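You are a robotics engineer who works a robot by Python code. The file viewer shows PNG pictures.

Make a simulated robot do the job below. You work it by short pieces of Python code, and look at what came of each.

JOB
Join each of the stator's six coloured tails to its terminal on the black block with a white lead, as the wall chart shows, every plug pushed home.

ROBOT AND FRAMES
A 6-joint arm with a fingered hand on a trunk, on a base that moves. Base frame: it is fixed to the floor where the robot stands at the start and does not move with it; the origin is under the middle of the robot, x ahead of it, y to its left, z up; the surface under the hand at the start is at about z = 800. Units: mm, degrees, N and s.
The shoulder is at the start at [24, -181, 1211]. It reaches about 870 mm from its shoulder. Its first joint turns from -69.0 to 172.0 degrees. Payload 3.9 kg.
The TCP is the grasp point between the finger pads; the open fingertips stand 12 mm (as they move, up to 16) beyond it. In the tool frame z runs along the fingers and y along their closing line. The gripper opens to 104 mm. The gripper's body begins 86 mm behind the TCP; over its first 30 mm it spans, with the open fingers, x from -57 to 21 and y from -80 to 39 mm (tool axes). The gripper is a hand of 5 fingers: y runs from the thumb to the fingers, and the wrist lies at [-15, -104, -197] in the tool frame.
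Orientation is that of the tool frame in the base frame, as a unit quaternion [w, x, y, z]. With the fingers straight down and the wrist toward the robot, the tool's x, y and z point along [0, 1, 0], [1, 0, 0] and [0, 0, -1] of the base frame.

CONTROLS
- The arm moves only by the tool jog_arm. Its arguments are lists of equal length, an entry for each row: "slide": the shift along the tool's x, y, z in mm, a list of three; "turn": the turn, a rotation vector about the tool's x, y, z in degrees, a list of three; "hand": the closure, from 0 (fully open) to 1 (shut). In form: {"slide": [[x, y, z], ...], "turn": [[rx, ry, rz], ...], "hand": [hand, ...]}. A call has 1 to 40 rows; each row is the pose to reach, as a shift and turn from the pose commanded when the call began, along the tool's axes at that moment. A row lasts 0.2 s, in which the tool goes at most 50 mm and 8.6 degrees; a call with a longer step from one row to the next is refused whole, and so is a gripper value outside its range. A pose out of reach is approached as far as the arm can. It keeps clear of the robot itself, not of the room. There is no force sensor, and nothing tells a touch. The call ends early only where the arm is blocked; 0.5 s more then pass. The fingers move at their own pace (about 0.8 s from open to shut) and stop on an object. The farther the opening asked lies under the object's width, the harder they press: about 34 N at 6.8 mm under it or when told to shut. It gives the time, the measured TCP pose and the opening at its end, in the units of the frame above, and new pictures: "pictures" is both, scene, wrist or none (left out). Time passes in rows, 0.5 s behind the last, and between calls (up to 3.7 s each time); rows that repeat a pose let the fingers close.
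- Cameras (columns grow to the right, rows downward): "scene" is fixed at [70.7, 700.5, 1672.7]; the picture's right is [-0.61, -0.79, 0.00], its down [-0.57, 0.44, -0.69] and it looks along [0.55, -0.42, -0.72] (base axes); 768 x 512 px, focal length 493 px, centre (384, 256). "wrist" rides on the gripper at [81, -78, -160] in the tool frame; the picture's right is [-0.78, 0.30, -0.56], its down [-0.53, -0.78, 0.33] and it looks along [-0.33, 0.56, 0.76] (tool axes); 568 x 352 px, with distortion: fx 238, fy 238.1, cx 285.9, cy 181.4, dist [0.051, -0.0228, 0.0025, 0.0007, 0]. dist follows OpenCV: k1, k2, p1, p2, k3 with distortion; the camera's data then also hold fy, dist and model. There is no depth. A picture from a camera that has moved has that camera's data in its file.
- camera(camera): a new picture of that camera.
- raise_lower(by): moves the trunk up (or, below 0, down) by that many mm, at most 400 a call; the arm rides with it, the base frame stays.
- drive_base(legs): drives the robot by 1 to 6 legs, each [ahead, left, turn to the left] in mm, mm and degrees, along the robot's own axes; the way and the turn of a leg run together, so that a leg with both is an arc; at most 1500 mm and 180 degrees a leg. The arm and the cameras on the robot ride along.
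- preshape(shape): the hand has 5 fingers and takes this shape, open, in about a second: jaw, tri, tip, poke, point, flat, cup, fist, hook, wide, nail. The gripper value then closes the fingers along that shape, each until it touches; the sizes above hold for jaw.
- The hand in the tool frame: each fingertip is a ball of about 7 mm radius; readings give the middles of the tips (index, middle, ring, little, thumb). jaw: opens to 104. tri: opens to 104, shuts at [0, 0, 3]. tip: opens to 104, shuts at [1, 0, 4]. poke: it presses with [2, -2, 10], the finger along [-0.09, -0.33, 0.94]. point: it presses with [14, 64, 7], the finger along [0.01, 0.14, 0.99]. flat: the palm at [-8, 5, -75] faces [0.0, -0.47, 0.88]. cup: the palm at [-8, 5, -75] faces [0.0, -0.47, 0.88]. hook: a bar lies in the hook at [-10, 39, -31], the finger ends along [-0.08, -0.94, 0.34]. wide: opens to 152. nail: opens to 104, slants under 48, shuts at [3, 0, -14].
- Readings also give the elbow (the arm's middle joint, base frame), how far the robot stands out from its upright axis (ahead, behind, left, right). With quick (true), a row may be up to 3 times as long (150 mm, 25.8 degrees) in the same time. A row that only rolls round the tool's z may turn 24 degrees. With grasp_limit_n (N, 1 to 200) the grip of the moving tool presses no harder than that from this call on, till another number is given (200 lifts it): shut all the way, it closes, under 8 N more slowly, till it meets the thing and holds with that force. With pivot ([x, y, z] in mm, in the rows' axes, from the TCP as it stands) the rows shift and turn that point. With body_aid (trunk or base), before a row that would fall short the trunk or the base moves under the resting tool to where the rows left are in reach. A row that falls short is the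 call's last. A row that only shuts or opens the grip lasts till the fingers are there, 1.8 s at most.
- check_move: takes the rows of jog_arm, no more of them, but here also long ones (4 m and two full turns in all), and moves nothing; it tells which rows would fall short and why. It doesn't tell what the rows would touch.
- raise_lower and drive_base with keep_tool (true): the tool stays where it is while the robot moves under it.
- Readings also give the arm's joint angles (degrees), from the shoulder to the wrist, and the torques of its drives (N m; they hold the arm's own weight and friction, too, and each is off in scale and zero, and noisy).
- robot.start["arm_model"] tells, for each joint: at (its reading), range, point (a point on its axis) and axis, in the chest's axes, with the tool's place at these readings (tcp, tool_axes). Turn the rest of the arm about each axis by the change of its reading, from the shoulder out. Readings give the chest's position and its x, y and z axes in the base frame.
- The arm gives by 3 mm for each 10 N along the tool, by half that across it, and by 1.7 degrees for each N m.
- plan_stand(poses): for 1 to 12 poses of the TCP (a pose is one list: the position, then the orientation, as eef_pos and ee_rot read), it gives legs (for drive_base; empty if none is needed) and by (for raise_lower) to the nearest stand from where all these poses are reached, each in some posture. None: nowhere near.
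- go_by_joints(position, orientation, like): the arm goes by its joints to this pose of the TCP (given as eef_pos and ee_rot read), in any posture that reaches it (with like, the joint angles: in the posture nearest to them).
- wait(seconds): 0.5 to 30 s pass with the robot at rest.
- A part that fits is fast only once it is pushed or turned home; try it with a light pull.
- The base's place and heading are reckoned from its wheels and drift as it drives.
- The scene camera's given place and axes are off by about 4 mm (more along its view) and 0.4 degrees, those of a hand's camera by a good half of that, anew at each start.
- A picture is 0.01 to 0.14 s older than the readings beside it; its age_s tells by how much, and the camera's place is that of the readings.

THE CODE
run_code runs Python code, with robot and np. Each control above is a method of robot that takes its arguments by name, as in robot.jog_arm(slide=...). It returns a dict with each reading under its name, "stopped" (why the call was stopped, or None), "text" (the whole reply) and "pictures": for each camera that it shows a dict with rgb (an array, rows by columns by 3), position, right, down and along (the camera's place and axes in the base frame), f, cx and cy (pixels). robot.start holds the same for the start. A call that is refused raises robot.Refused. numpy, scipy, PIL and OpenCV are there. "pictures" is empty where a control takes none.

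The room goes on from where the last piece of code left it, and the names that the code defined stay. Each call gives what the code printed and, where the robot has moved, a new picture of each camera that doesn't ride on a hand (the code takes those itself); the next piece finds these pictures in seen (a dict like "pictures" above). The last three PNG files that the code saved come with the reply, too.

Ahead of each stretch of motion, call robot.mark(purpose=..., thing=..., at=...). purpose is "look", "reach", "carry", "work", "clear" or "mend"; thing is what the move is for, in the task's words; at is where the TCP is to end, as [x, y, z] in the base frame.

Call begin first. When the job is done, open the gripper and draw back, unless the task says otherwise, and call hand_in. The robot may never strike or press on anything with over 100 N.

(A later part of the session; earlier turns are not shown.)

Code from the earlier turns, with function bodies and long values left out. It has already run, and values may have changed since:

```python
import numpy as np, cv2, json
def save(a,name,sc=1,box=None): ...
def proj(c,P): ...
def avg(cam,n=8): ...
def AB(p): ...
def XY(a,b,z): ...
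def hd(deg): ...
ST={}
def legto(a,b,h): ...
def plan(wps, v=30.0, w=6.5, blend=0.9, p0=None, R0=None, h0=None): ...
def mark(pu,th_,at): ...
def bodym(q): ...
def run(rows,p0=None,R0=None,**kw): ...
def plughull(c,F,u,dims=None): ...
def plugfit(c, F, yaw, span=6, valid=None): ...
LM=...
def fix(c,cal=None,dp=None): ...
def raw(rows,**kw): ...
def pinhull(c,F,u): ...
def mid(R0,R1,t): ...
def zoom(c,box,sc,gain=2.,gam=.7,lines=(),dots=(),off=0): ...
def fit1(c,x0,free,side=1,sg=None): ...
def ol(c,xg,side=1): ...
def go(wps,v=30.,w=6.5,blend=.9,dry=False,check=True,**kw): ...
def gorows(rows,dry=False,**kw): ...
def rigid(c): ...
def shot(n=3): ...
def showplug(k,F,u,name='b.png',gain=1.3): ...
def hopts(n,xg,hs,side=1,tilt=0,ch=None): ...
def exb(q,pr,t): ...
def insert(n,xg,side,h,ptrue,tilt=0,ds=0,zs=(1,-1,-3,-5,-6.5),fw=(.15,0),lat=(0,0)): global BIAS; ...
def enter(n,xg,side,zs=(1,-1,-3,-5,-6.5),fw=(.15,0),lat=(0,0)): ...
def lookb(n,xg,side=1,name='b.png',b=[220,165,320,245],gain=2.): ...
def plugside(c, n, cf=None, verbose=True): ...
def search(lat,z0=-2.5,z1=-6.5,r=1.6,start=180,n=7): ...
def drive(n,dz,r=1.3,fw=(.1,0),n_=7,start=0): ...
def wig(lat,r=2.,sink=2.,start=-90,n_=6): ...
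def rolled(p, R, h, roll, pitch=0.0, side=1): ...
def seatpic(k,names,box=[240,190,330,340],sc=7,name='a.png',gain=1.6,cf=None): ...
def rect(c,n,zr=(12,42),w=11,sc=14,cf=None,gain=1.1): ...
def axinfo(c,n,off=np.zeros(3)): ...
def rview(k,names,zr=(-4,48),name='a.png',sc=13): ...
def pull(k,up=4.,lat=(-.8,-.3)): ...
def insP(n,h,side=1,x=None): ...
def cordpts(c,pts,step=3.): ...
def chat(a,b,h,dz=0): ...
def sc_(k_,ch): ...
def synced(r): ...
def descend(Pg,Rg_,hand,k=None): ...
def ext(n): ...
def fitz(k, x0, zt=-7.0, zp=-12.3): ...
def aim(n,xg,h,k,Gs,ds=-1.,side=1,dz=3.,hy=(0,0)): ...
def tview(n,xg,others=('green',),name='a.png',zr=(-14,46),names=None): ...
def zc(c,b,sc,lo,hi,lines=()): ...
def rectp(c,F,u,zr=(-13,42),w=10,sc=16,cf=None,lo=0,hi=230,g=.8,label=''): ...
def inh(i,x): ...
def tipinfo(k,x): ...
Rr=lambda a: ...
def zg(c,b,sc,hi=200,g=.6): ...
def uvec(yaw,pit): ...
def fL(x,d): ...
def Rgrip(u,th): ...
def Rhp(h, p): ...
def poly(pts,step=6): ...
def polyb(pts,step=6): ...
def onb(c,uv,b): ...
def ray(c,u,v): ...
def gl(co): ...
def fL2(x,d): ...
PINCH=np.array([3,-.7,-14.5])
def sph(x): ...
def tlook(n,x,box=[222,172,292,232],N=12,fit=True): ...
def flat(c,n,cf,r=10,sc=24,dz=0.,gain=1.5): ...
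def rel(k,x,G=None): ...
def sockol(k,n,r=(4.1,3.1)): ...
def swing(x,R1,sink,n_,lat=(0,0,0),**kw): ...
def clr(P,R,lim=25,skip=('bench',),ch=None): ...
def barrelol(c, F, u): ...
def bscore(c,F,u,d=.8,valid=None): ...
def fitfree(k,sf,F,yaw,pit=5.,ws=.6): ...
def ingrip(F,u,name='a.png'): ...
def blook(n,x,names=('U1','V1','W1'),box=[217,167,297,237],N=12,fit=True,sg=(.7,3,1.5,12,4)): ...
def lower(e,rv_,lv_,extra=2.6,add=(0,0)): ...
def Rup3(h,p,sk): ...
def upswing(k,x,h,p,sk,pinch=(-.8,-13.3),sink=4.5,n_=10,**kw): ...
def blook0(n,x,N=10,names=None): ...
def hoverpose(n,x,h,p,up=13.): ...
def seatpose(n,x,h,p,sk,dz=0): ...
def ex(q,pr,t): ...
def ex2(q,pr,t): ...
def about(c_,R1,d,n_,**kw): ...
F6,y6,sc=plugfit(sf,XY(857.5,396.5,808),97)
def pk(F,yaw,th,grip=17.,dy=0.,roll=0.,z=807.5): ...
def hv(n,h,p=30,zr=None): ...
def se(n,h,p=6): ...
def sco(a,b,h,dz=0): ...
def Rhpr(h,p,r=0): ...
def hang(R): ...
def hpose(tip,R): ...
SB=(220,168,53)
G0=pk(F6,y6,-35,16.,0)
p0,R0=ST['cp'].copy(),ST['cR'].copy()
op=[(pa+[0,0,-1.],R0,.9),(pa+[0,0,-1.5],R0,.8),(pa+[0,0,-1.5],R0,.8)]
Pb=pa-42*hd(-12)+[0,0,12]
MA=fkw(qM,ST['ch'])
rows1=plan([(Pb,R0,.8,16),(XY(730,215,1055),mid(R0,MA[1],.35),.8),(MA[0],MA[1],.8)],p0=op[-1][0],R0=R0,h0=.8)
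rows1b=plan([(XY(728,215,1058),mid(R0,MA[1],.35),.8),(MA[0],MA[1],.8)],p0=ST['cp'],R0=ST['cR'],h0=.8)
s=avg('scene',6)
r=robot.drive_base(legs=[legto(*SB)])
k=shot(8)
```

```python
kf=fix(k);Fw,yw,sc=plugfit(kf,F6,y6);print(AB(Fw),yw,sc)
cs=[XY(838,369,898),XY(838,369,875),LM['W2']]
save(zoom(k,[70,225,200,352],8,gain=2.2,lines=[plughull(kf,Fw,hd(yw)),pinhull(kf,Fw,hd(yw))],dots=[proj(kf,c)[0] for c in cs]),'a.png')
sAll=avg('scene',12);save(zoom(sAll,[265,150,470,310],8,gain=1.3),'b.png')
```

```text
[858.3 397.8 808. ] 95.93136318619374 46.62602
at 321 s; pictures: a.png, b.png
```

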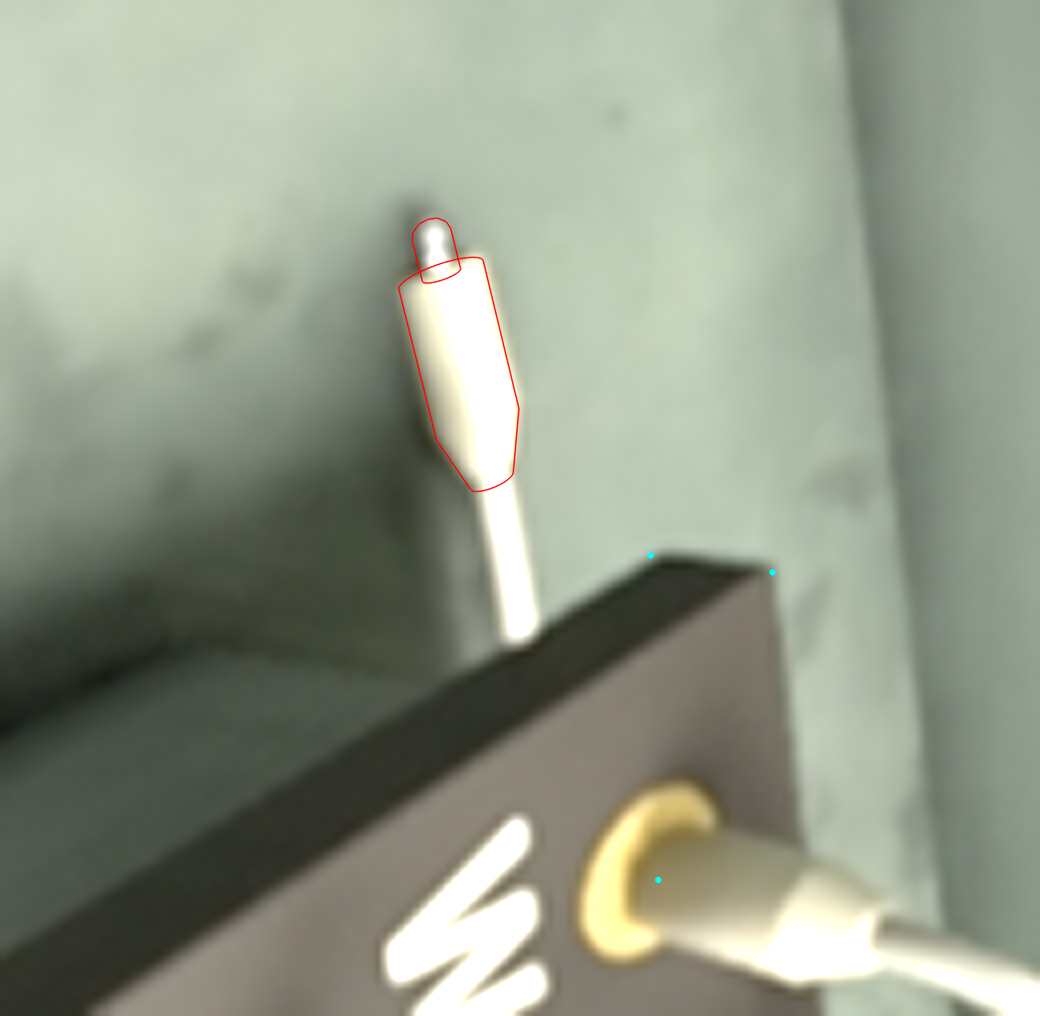

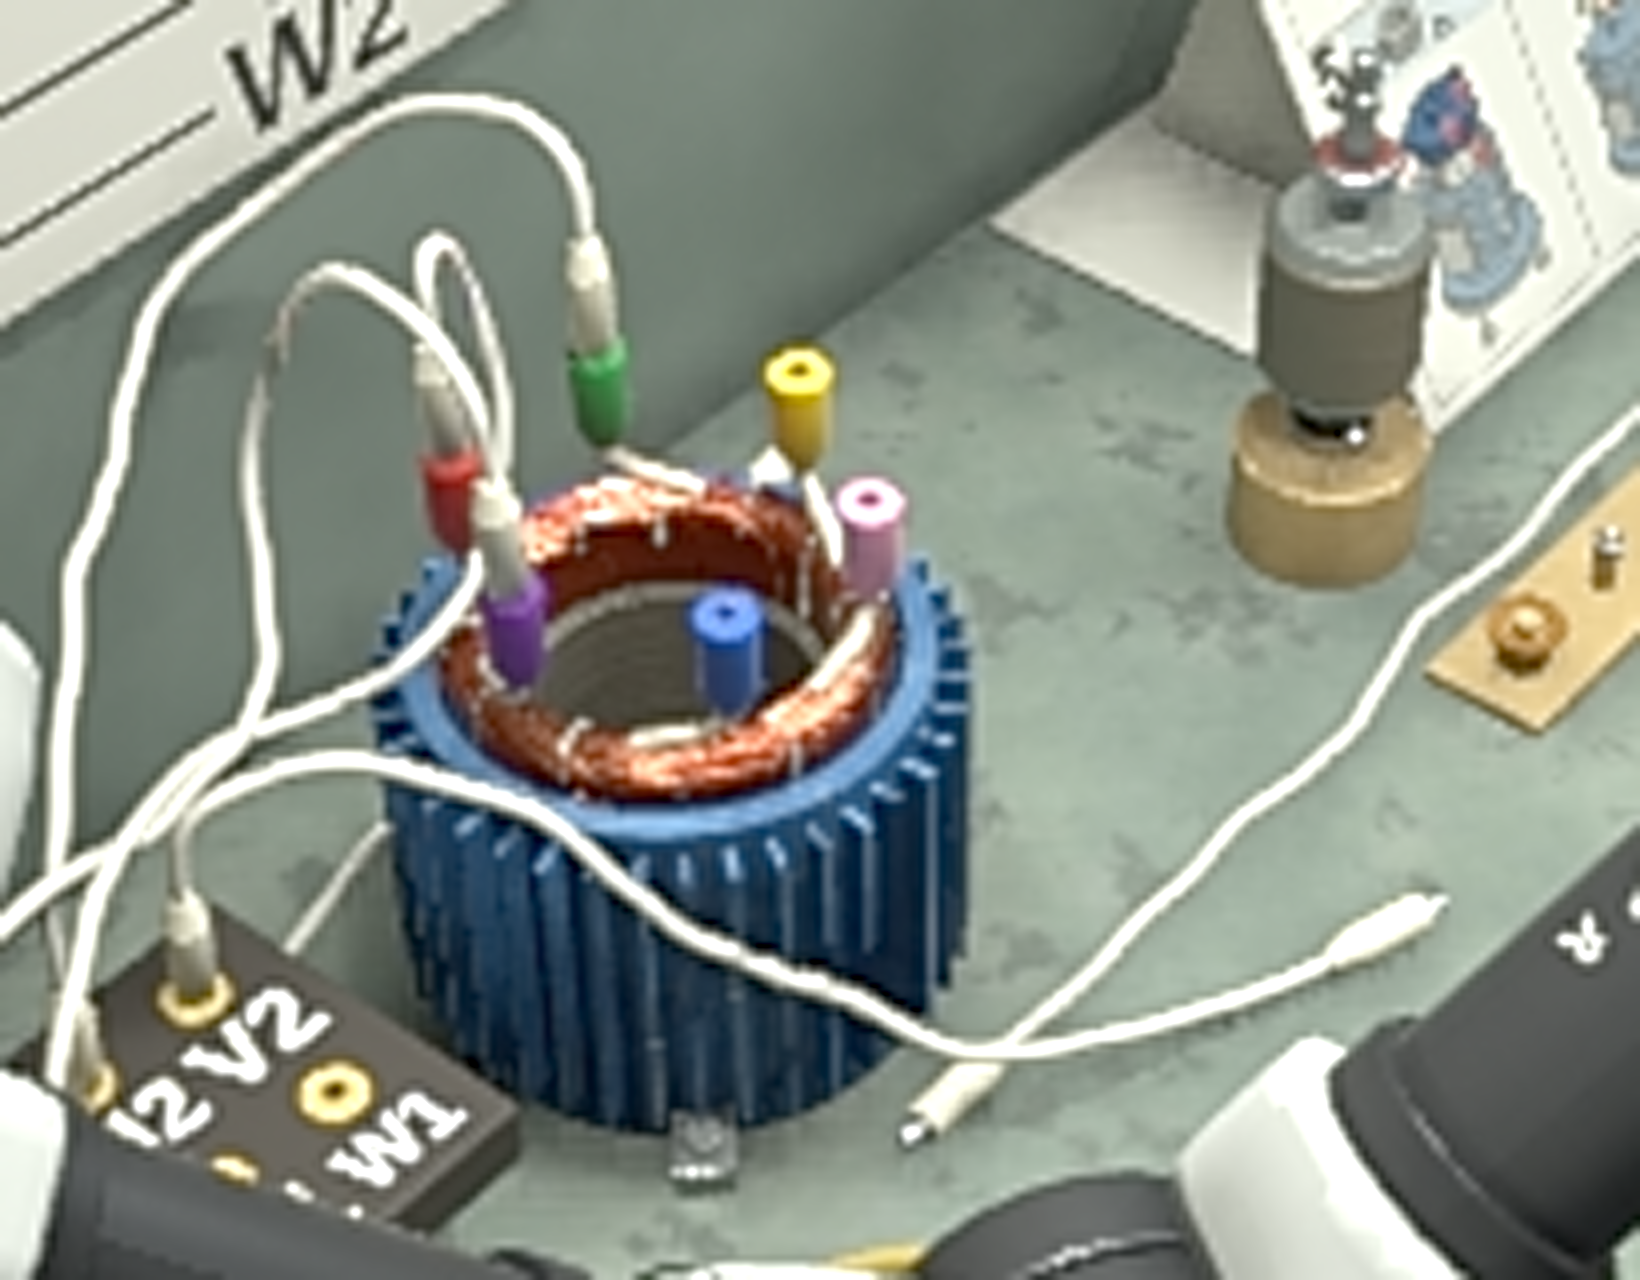

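```python
G0=pk(Fw,yw,-35,15.,0)
Hv=(G0[0]+XY(0,4,18),G0[1]);print(clr(*G0,lim=30,skip=()),clr(*Hv,lim=30))
mark('reach','plug of the sixth white lead behind the block',G0[0])
go([(XY(852,425,920),mid(ST['cR'],Hv[1],.85),.8),(G0[0]+XY(0,12,50),Hv[1],.8,24),(Hv[0],Hv[1],.8,14)])
k=shot(8);F,u,yaw,pit=fitfree(k,None,Fw,yw,pit=0.);showplug(k,F,u,'a.png',gain=1.8)
s=avg('scene',6);save(zoom(s,[160,200,340,370],7,gain=1.3),'b.png')
save(cv2.resize(k['rgb'],None,fx=2.5,fy=2.5,interpolation=cv2.INTER_CUBIC),'c.png')
```

```text
(21, {'bench': (-3, 'itip'), 'block': (12, 'ctip')}) (24, {'block': (13, 'ctip')})
rows 14 err 0 maxstep 7.9 margin 17.0 body 11.9 0 min|q6| 81.0 minq4 44.0 end [ 41.4   2.4  44.5 -47.7 -80.5  40.6]
  near: {'block': (13, 'ctip', 13), 'bench': (15, 'itip', 13)}
t 323.9 stopped None pos [753.9, 561.0, 816.4] AB [861.4 375.5 816.4] gap 21.1 tips [2.7, 18.1, -14.3] [2.9, -17.7, -14.8] 
  q [40.6, 2.2, 0.0, 46.5, -47.9, -81.4, 40.0] tq [15.21, 2.59, 0.68, 6.79, -1.22, 0.26, 0.01] chest [168.7, 197.8, 1238.2]
  miss [-0.1 -0.7  1.1] [-0.1 -0.1 -0.1]
F [857.7 401.3 807.9] yaw 96.1 pitch 0.9 scene shift [-0.  0.] 38.4
at 324 s; pictures: scene, a.png, b.png, c.png
```

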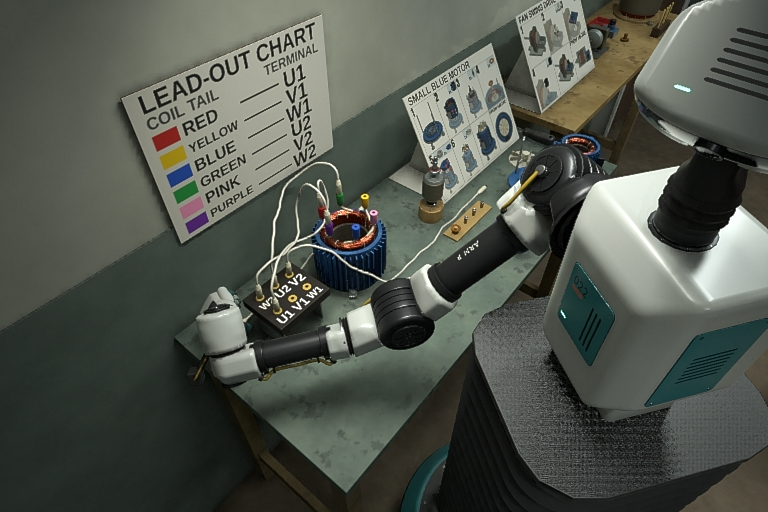

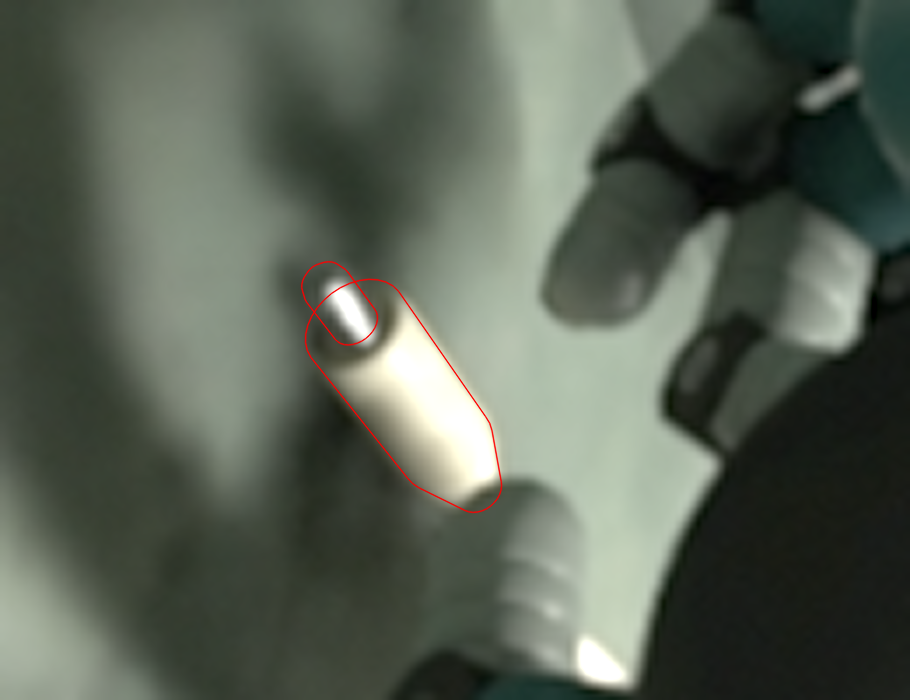

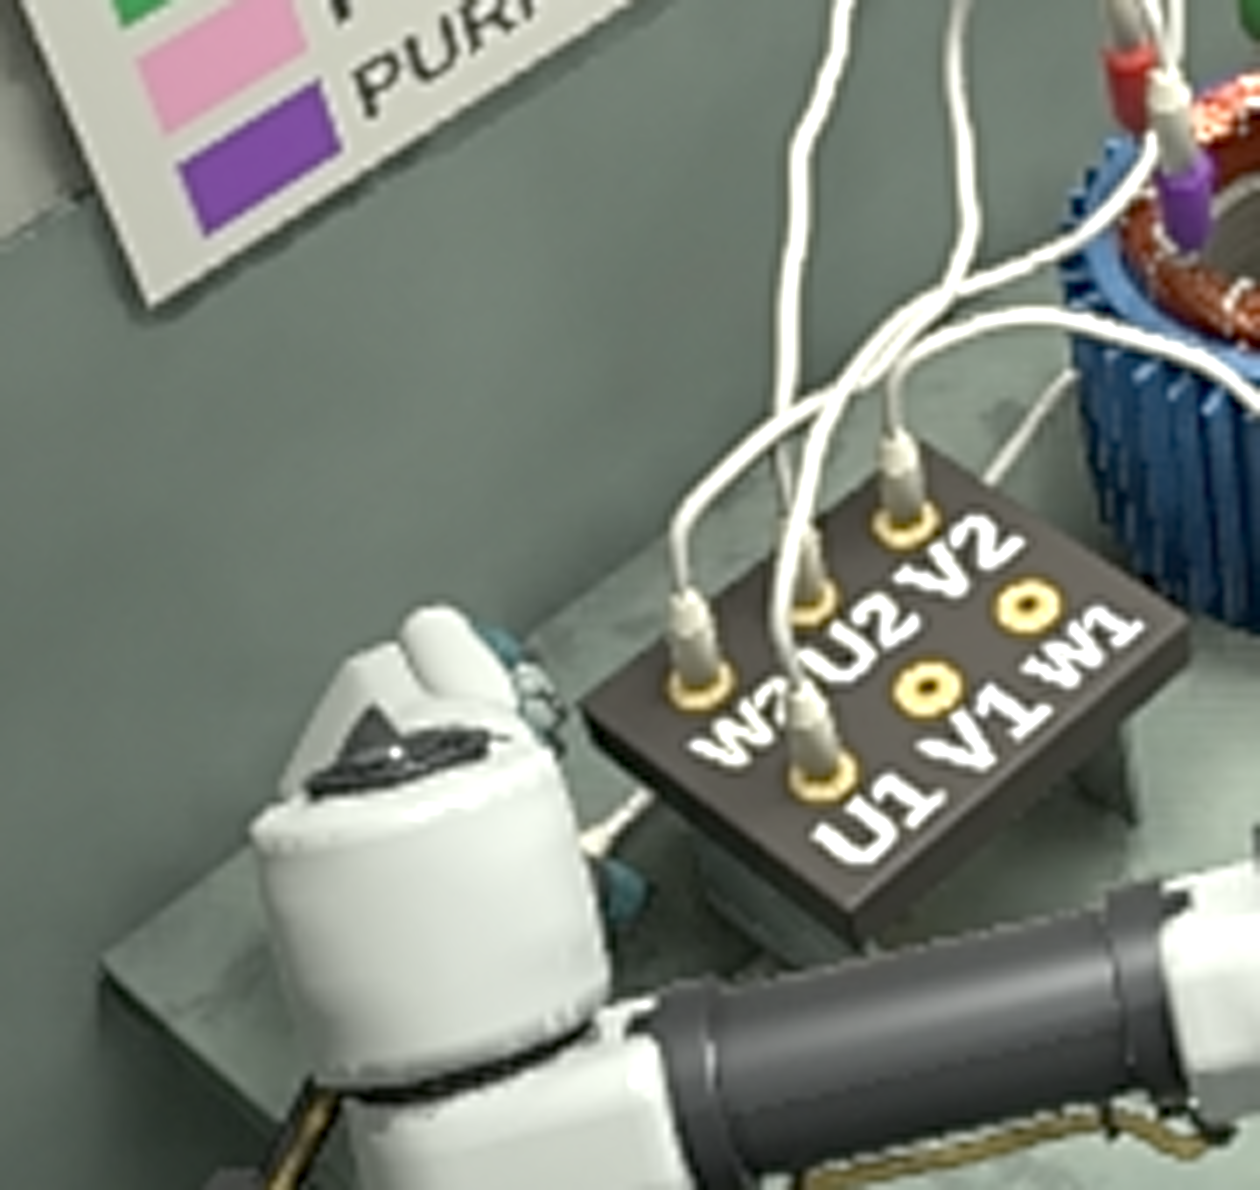

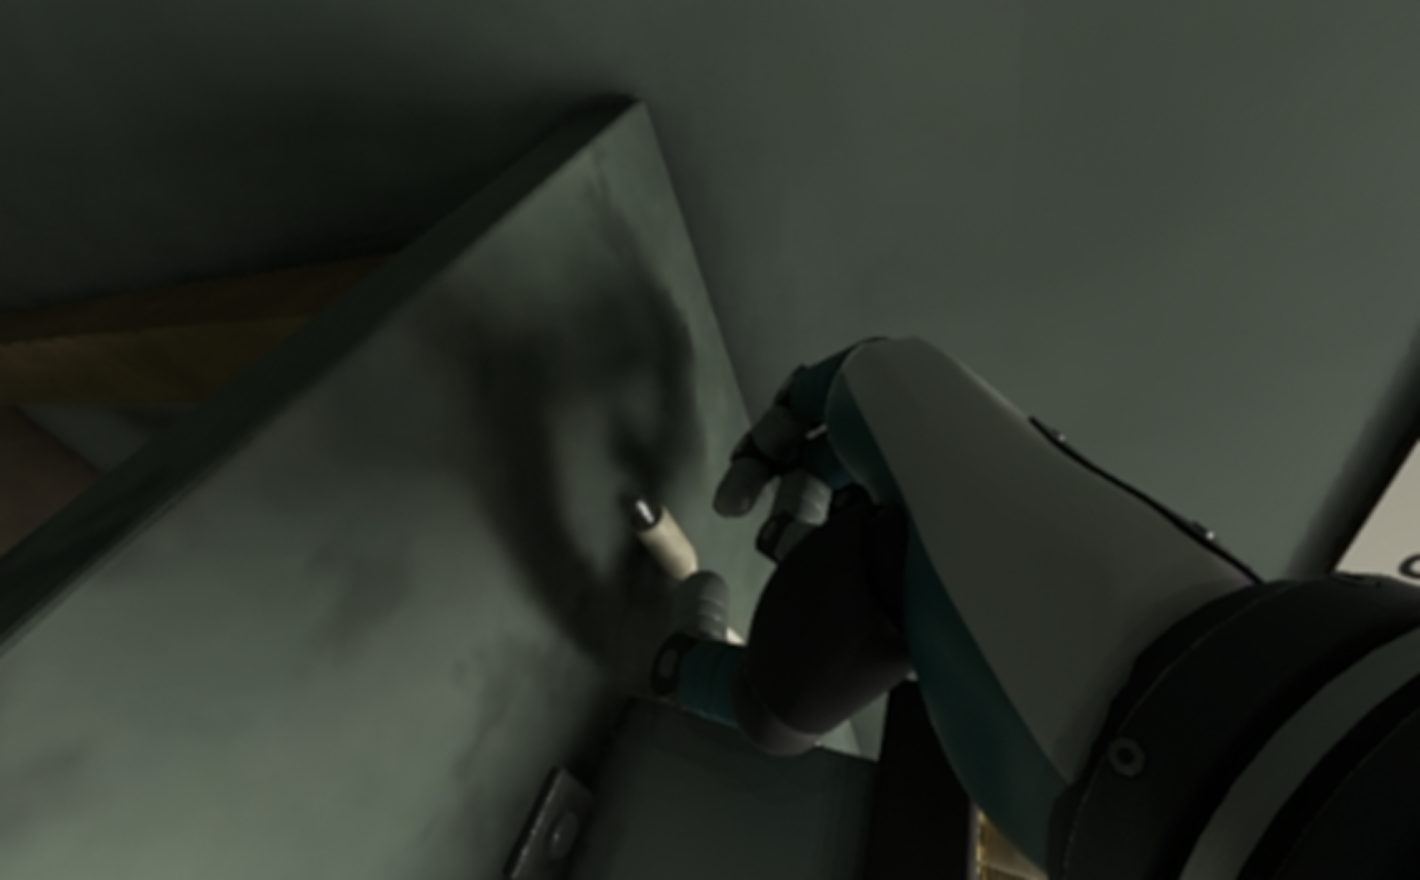

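```python
Fg=XY(857.9,399.8,807.9)
Pg,Rg_=pk(Fg,96.1,-35,15.,0,z=807.3)
descend(Pg,Rg_,.8,k)
k=ingrip(Fg,hd(96.1))
```

```text
t 324.9 stopped None pos [753.4, 560.9, 798.8] AB [860.9 375.5 798.8] gap 21.1 tips [2.7, 18.1, -14.3] [2.9, -17.7, -14.8] 
  q [40.9, 2.2, 0.0, 42.4, -48.6, -78.9, 42.9] tq [14.49, 1.62, 0.57, 5.72, -0.75, 0.41, 0.07] chest [168.6, 197.6, 1238.3]
  miss [-0.9 -0.2  2.6] [-0.1 -0.3 -0.3]
F [ 0.2 -0.8  2.4] G [859.8 386.2 808.4] want [860.2 384.9 806.7]
axis at x=3 [  3.    0.1 -13.3] grip 14.3 pitch -35.0 skew -0.2
at 325 s; pictures: scene, a.png
```

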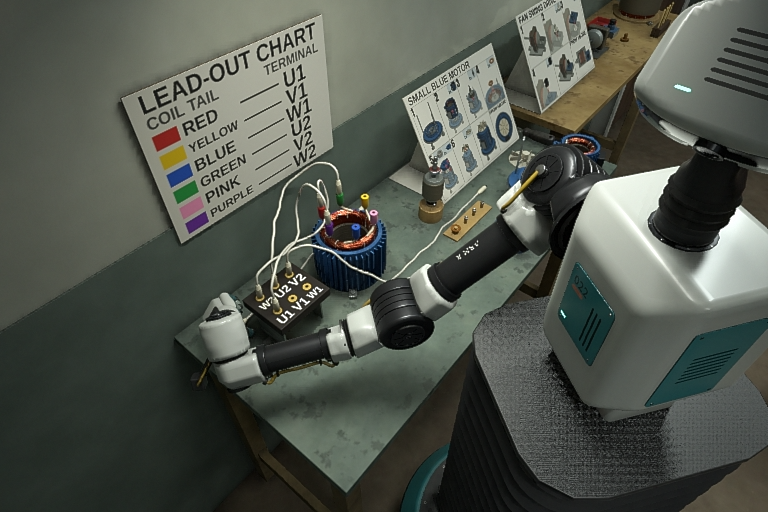

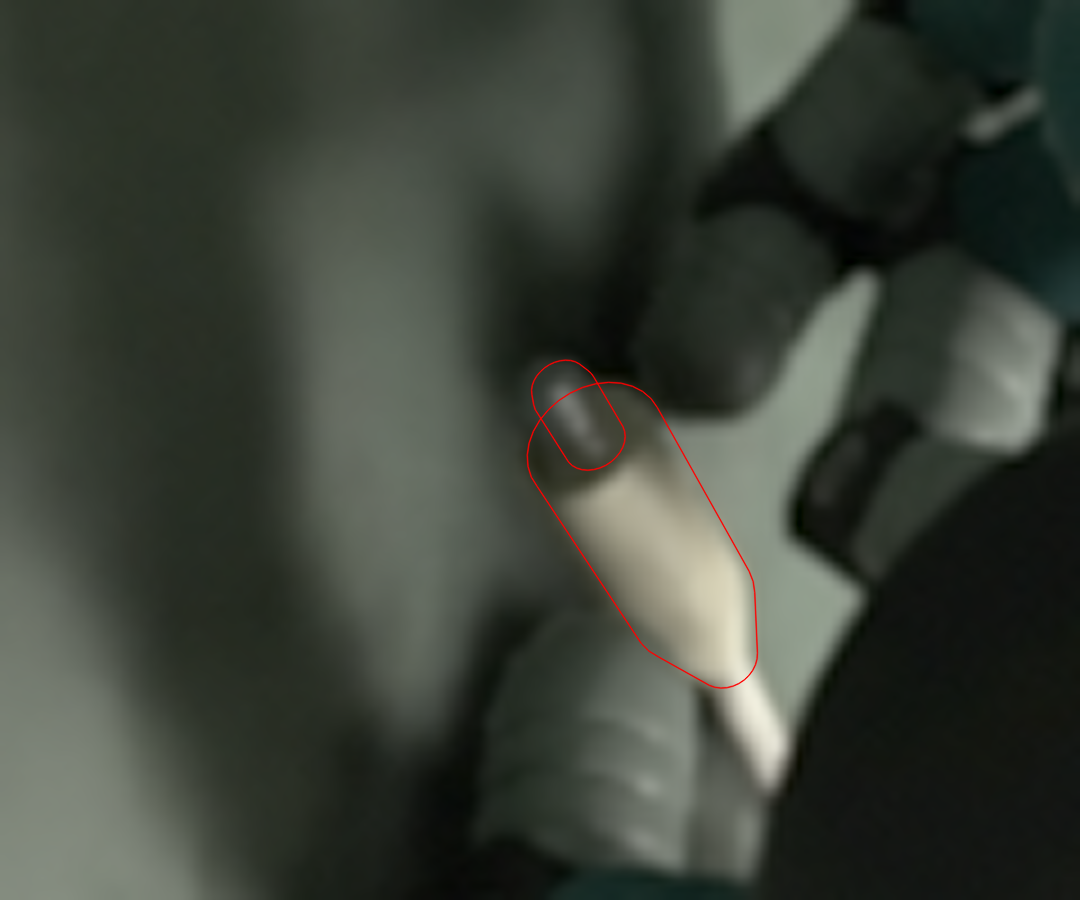

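```python
p1=ST['cp']+[0,0,-1.2]
raw([(p1,None,.8),(p1,None,1.)],grasp_limit_n=5)
k=shot(8);x6=np.array([-.3,-13.5,14.5,-35,0.]);x,sc=fit1(k,x6,[0,1,2,3,4],sg=np.array([1,1.5,3,6,6]));print(x,sc,k['tips'])
box=[242,172,332,252]
save(np.hstack([zoom(k,box,10,gain=2),zoom(k,box,10,gain=2,lines=ol(k,x,1))]),'a.png')
```

```text
t 325.8 stopped None pos [753.3, 562.0, 798.5] AB [861.1 376.6 798.5] gap 11.4 tips [2.9, 12.1, -13.4] [2.3, -13.5, -14.8] 
  q [41.3, 2.1, 0.0, 41.7, -48.7, -78.5, 43.3] tq [12.74, 1.65, 0.38, 4.61, 0.02, -0.02, 0.04] chest [168.3, 197.4, 1238.3]
  miss [-1.   0.9  3.5] [ 0.2 -0.4 -0.1]
[ -0.2 -13.3  14.3 -35.   -0.1] 65.61436442892564 [[2.9, 12.1, -13.4], [-9.5, -3.5, -47.4], [-25.4, -7.3, -54.9], [-36.2, -8.6, -61.7], [2.3, -13.5, -14.8]]
at 326 s; pictures: scene, a.png
```

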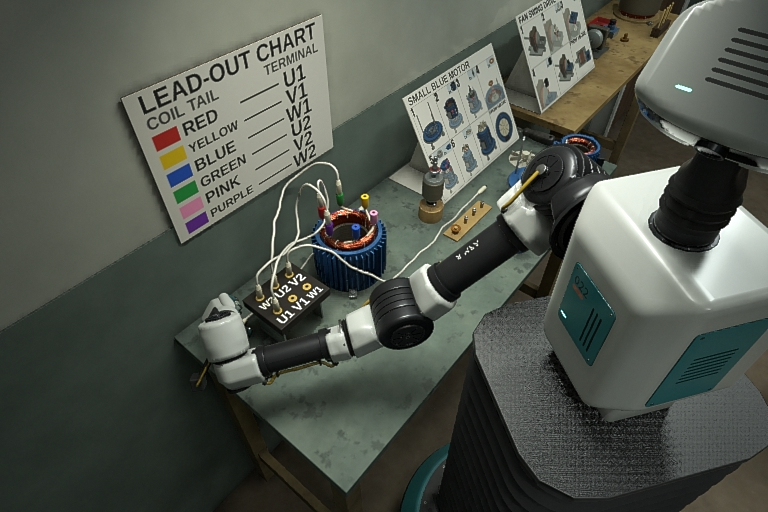

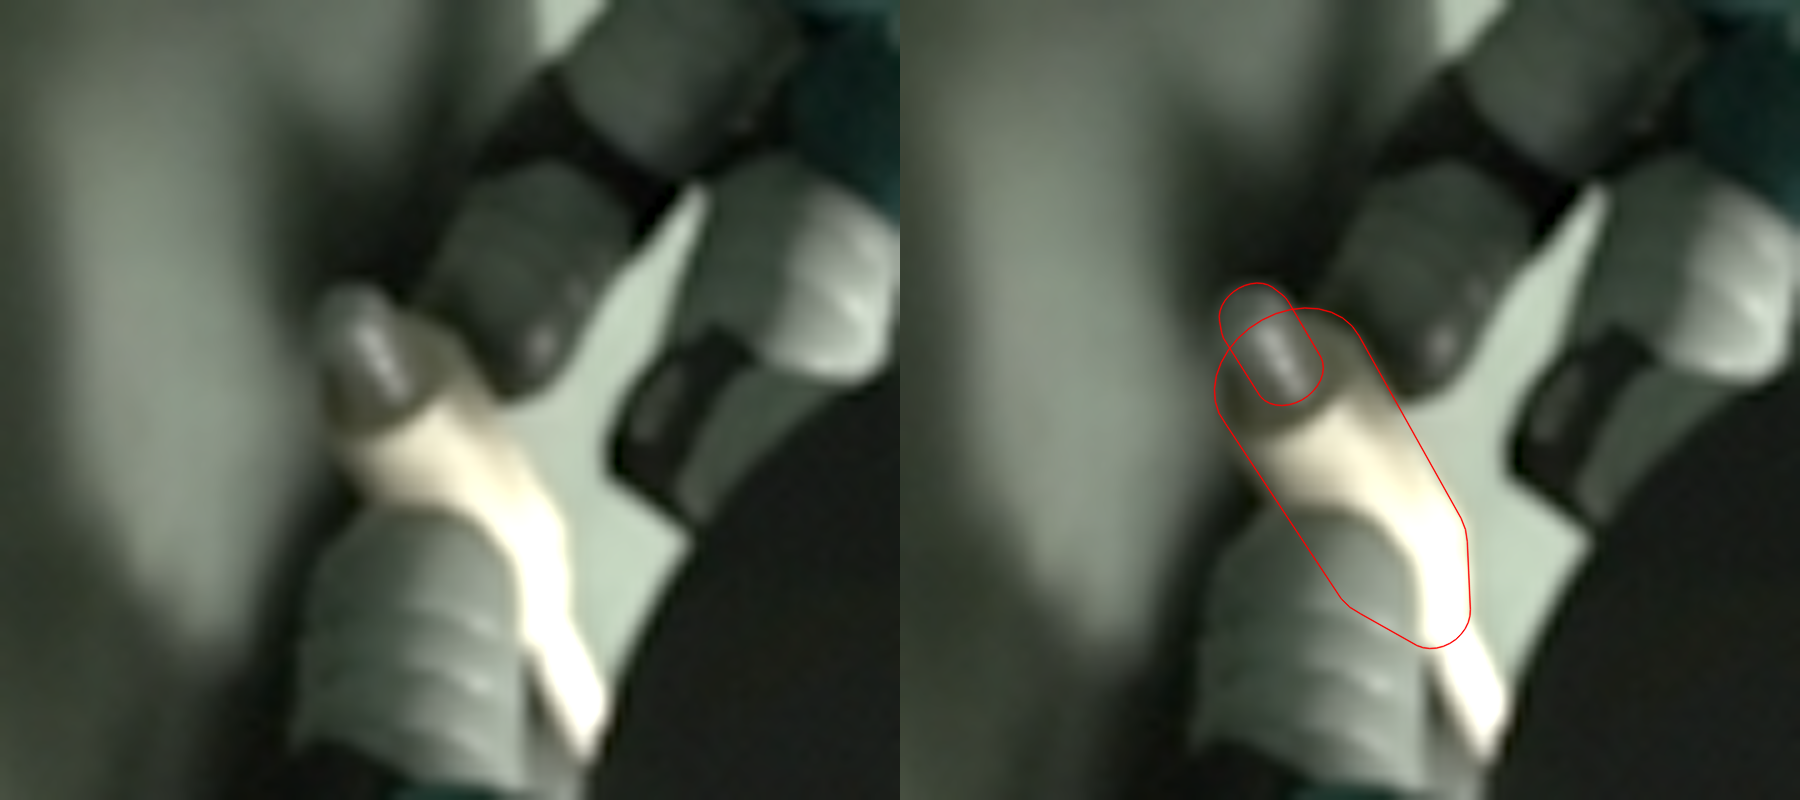

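```python
p0,R0=ST['cp'].copy(),ST['cR'].copy()
lift=[(p0+XY(0,b_,z_),R0,1.) for b_,z_ in((0,6),(2,14),(6,24))]
RH=Rhpr(60,50,30);PH=hpose(XY(785,450,830),RH);print(AB(PH),hang(RH)[1],AB(hang(RH)[0]))
wps=[(XY(858,415,880),mid(R0,Rhpr(-30,65,25),.15),1.,18),(XY(845,460,1000),Rhpr(-30,65,25),1.),(XY(830,445,1125),Rhpr(15,55,30),1.),(XY(830,390,1215),Rhpr(50,50,30),1.),(PH,RH,1.,22)]
rows=plan(wps,v=28,w=7,p0=lift[-1][0],R0=R0,h0=1.)
Q=gorows(lift+rows,dry=True)
for i,((p,R,h),q) in enumerate(zip(lift+rows,Q)):
    if i%2==0:print(i,AB(p).round(),AB(p+R@PINCH+hang(R)[0]).round(),q.round(),round(bodym(q)))
```

```text
[ 726.4  412.6 1244.8] 0.9518787331470794 [  65.1   47.  -424. ]
rows 31 err 0 maxstep 13.5 margin 21.0 body 14.8 11 min|q6| 73.0 minq4 42.0 end [ 46.6  52.7 123.5  84.7 -80.6 -32.8]
  near: {'bench': (1, 'itip', 0), 'block': (13, 'ctip', 0)}
every row is in reach
fingertips at the last pose, as now bent (base frame): [[600.0, 564.0, 1258.0], [613.0, 539.0, 1286.0], [624.0, 541.0, 1299.0], [631.0, 542.0, 1310.0], [618.0, 549.0, 1252.0]]
0 [862. 376. 801.] [869. 307. 386.] [ 42.   2.  42. -48. -78.  43.] 19
2 [862. 382. 819.] [869. 313. 404.] [ 42.   2.  44. -48. -80.  41.] 19
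4 [861. 387. 829.] [869. 318. 413.] [ 42.   2.  45. -48. -81.  39.] 19
6 [859. 403. 859.] [870. 336. 443.] [ 43.   1.  50. -48. -83.  35.] 18
8 [856. 421. 896.] [872. 356. 479.] [ 42.  -0.  59. -46. -83.  28.] 17
10 [851. 440. 946.] [878. 381. 527.] [ 40.  -1.  74. -41. -82.  15.] 15
12 [845. 457. 996.] [882. 407. 575.] [ 39.  -1.  86. -32. -81.   3.] 15
14 [ 840.  455. 1038.] [889. 414. 617.] [ 39.   2.  97. -21. -83. -10.] 17
16 [ 836.  451. 1078.] [893. 421. 659.] [ 39.   7. 106.  -7. -86. -21.] 22
18 [ 831.  445. 1118.] [896. 429. 701.] [ 40.  15. 113.  11. -90. -26.] 30
20 [ 830.  427. 1154.] [898. 426. 737.] [ 40.  31. 117.  36. -87. -26.] 45
22 [ 830.  406. 1189.] [897. 421. 773.] [ 39.  49. 116.  63. -77. -30.] 61
24 [ 820.  393. 1217.] [884. 420. 802.] [ 42.  58. 113.  82. -73. -40.] 71
26 [ 781.  401. 1229.] [842. 433. 814.] [ 43.  57. 118.  84. -75. -37.] 70
28 [ 741.  409. 1241.] [800. 445. 826.] [ 46.  54. 122.  85. -79. -34.] 68
30 [ 726.  413. 1245.] [785. 450. 830.] [ 47.  53. 123.  85. -81. -33.] 67
at 326 s; pictures: scene
```

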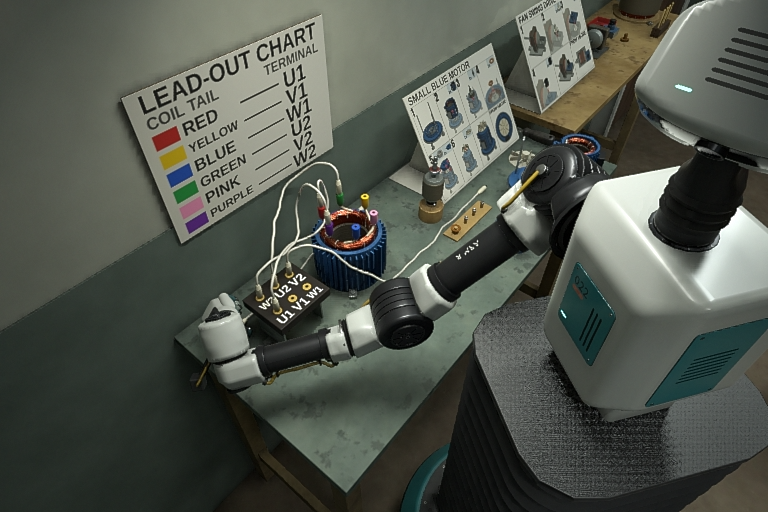

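```python
mark('carry','sixth white lead out from behind the block',PH)
run(lift,ST['cp'],ST['cR'],grasp_limit_n=15)
k=shot(3);x,sc=fit1(k,x6,[0,1,2,3,4],sg=np.array([1,1.5,3,6,6]));print(x,sc,k['tips'],ST['r']['finger_gap'])
box=[242,172,332,252]
save(np.hstack([zoom(k,box,10,gain=2),zoom(k,box,10,gain=2,lines=ol(k,x,1))]),'a.png')
```

```text
t 327.0 stopped None pos [752.1, 565.6, 820.5] AB [860.7 380.4 820.5] gap 7.7 tips [3.7, 9.4, -14.6] [2.3, -13.5, -14.8] 
  q [41.6, 1.8, 0.0, 45.5, -48.2, -81.6, 40.2] tq [15.16, 2.67, 0.82, 6.8, -1.33, 0.09, -0.02] chest [168.8, 197.9, 1238.2]
  miss [-0.8 -1.3  1.5] [-0.1 -0.2 -0.3]
[ -0.9 -12.3  13.7 -33.5   1. ] 60.99905779867036 [[3.7, 9.4, -14.6], [-8.7, -3.3, -57.1], [-25.1, -5.4, -64.0], [-36.2, -6.8, -69.1], [2.3, -13.5, -14.8]] 7.7
at 327 s; pictures: scene, a.png
```

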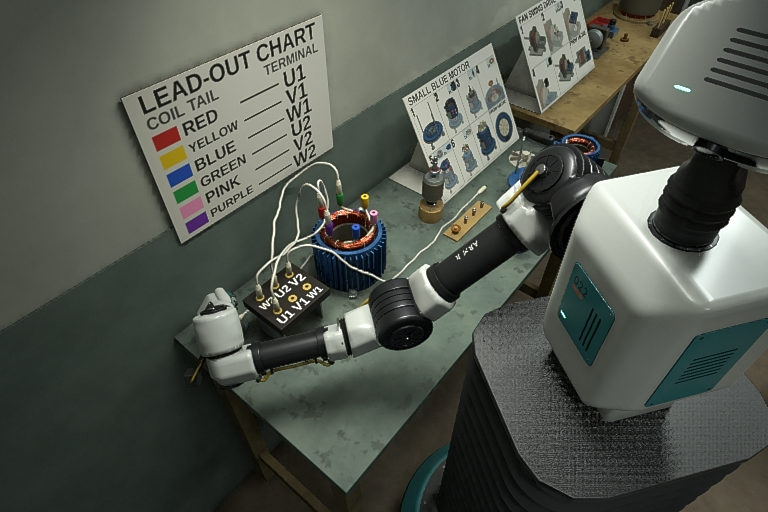

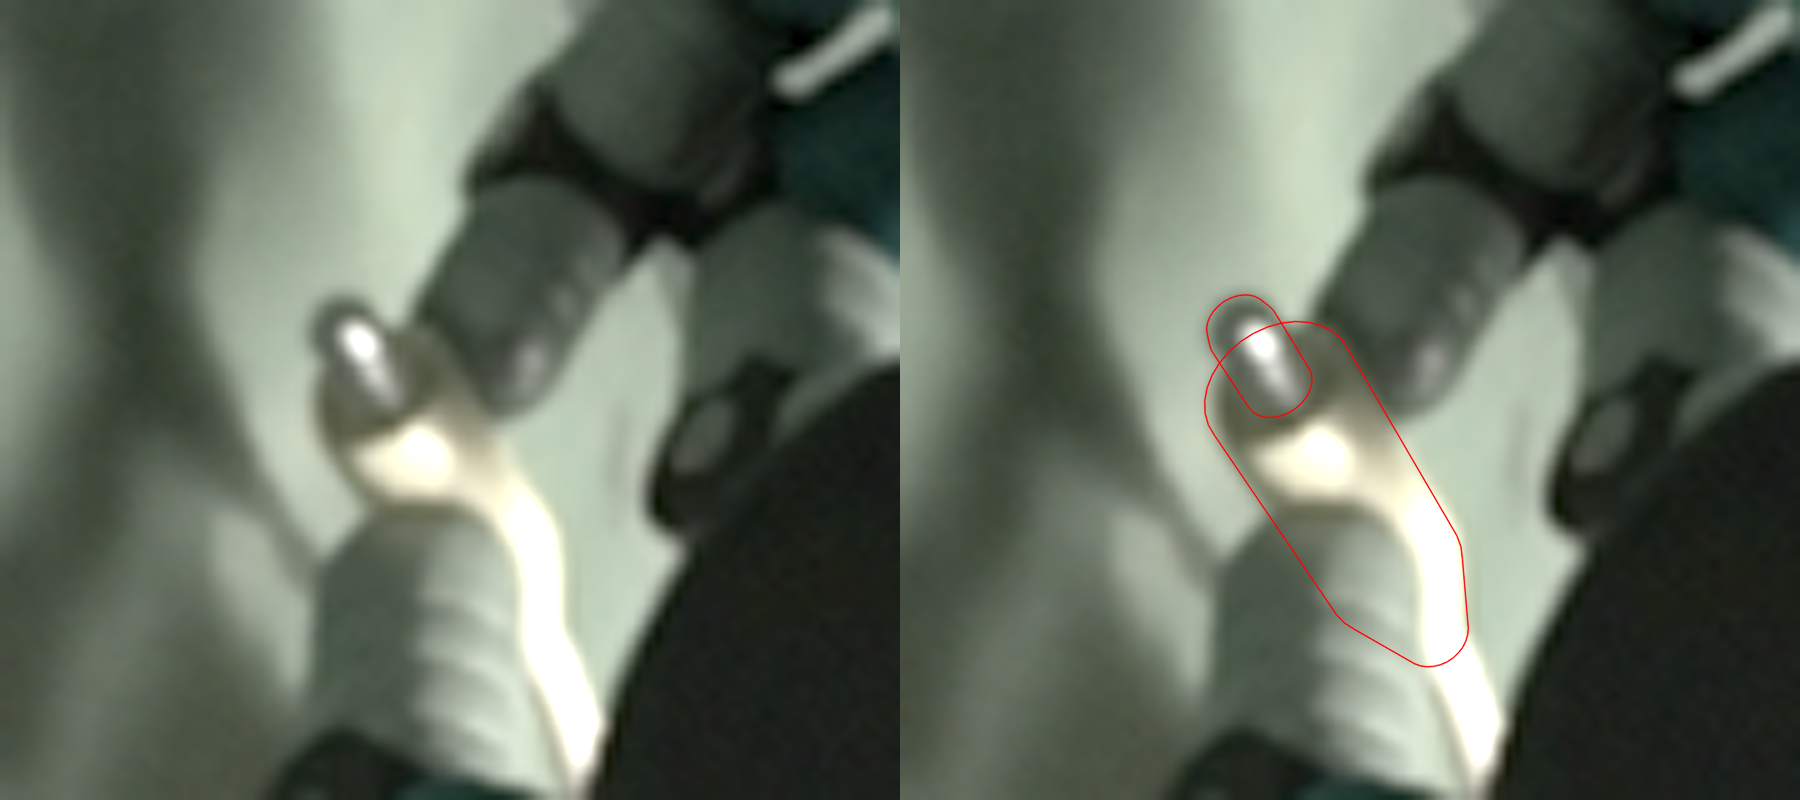

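```python
wps1=wps[:3]+[(XY(815,400,1232),Rhpr(53,50,30),1.)]
go(wps1,v=28,w=7,grasp_limit_n=12)
s=avg('scene',6);save(zoom(s,[60,60,400,400],4,gain=1.3),'a.png')
k=shot(3);x,sc=fit1(k,x,[0,1,2,3,4],sg=np.array([1,1.5,3,12,8]));print(x,sc,k['tips'],ST['r']['finger_gap'])
save(np.hstack([zoom(k,box,10,gain=2),zoom(k,box,10,gain=2,lines=ol(k,x,1))]),'b.png')
save(cv2.resize(k['rgb'],None,fx=2.5,fy=2.5,interpolation=cv2.INTER_CUBIC),'c.png')
```

```text
rows 23 err 0 maxstep 12.9 margin 22.0 body 14.8 8 min|q6| 78.0 minq4 44.0 end [ 46.6  54.6 111.3  82.1 -78.4 -40.9]
  near: {'bench': (20, 'itip', 0), 'block': (15, 'ctip', 0)}
t 332.2 stopped None pos [702.2, 576.1, 1232.9] AB [ 814.5  402.  1232.9] gap 5.3 tips [3.6, 6.0, -15.3] [3.3, -9.2, -16.6] 
  q [47.0, 54.1, 0.0, 112.1, 81.5, -78.8, -39.9] tq [9.95, 9.39, 0.64, 1.86, -0.21, 1.27, 0.01] chest [171.0, 195.7, 1237.6]
  miss [-0.9  1.8  0.9] [ 0.2  0.2 -0.2]
[ -0.8 -14.2   9.9 -43.9   6.8] 51.33108375166252 [[3.6, 6.0, -15.3], [-9.0, -3.9, -58.7], [-25.2, -3.5, -64.6], [-37.3, -6.3, -69.7], [3.3, -9.2, -16.6]] 5.3
at 333 s; pictures: scene, a.png, b.png, c.png
```

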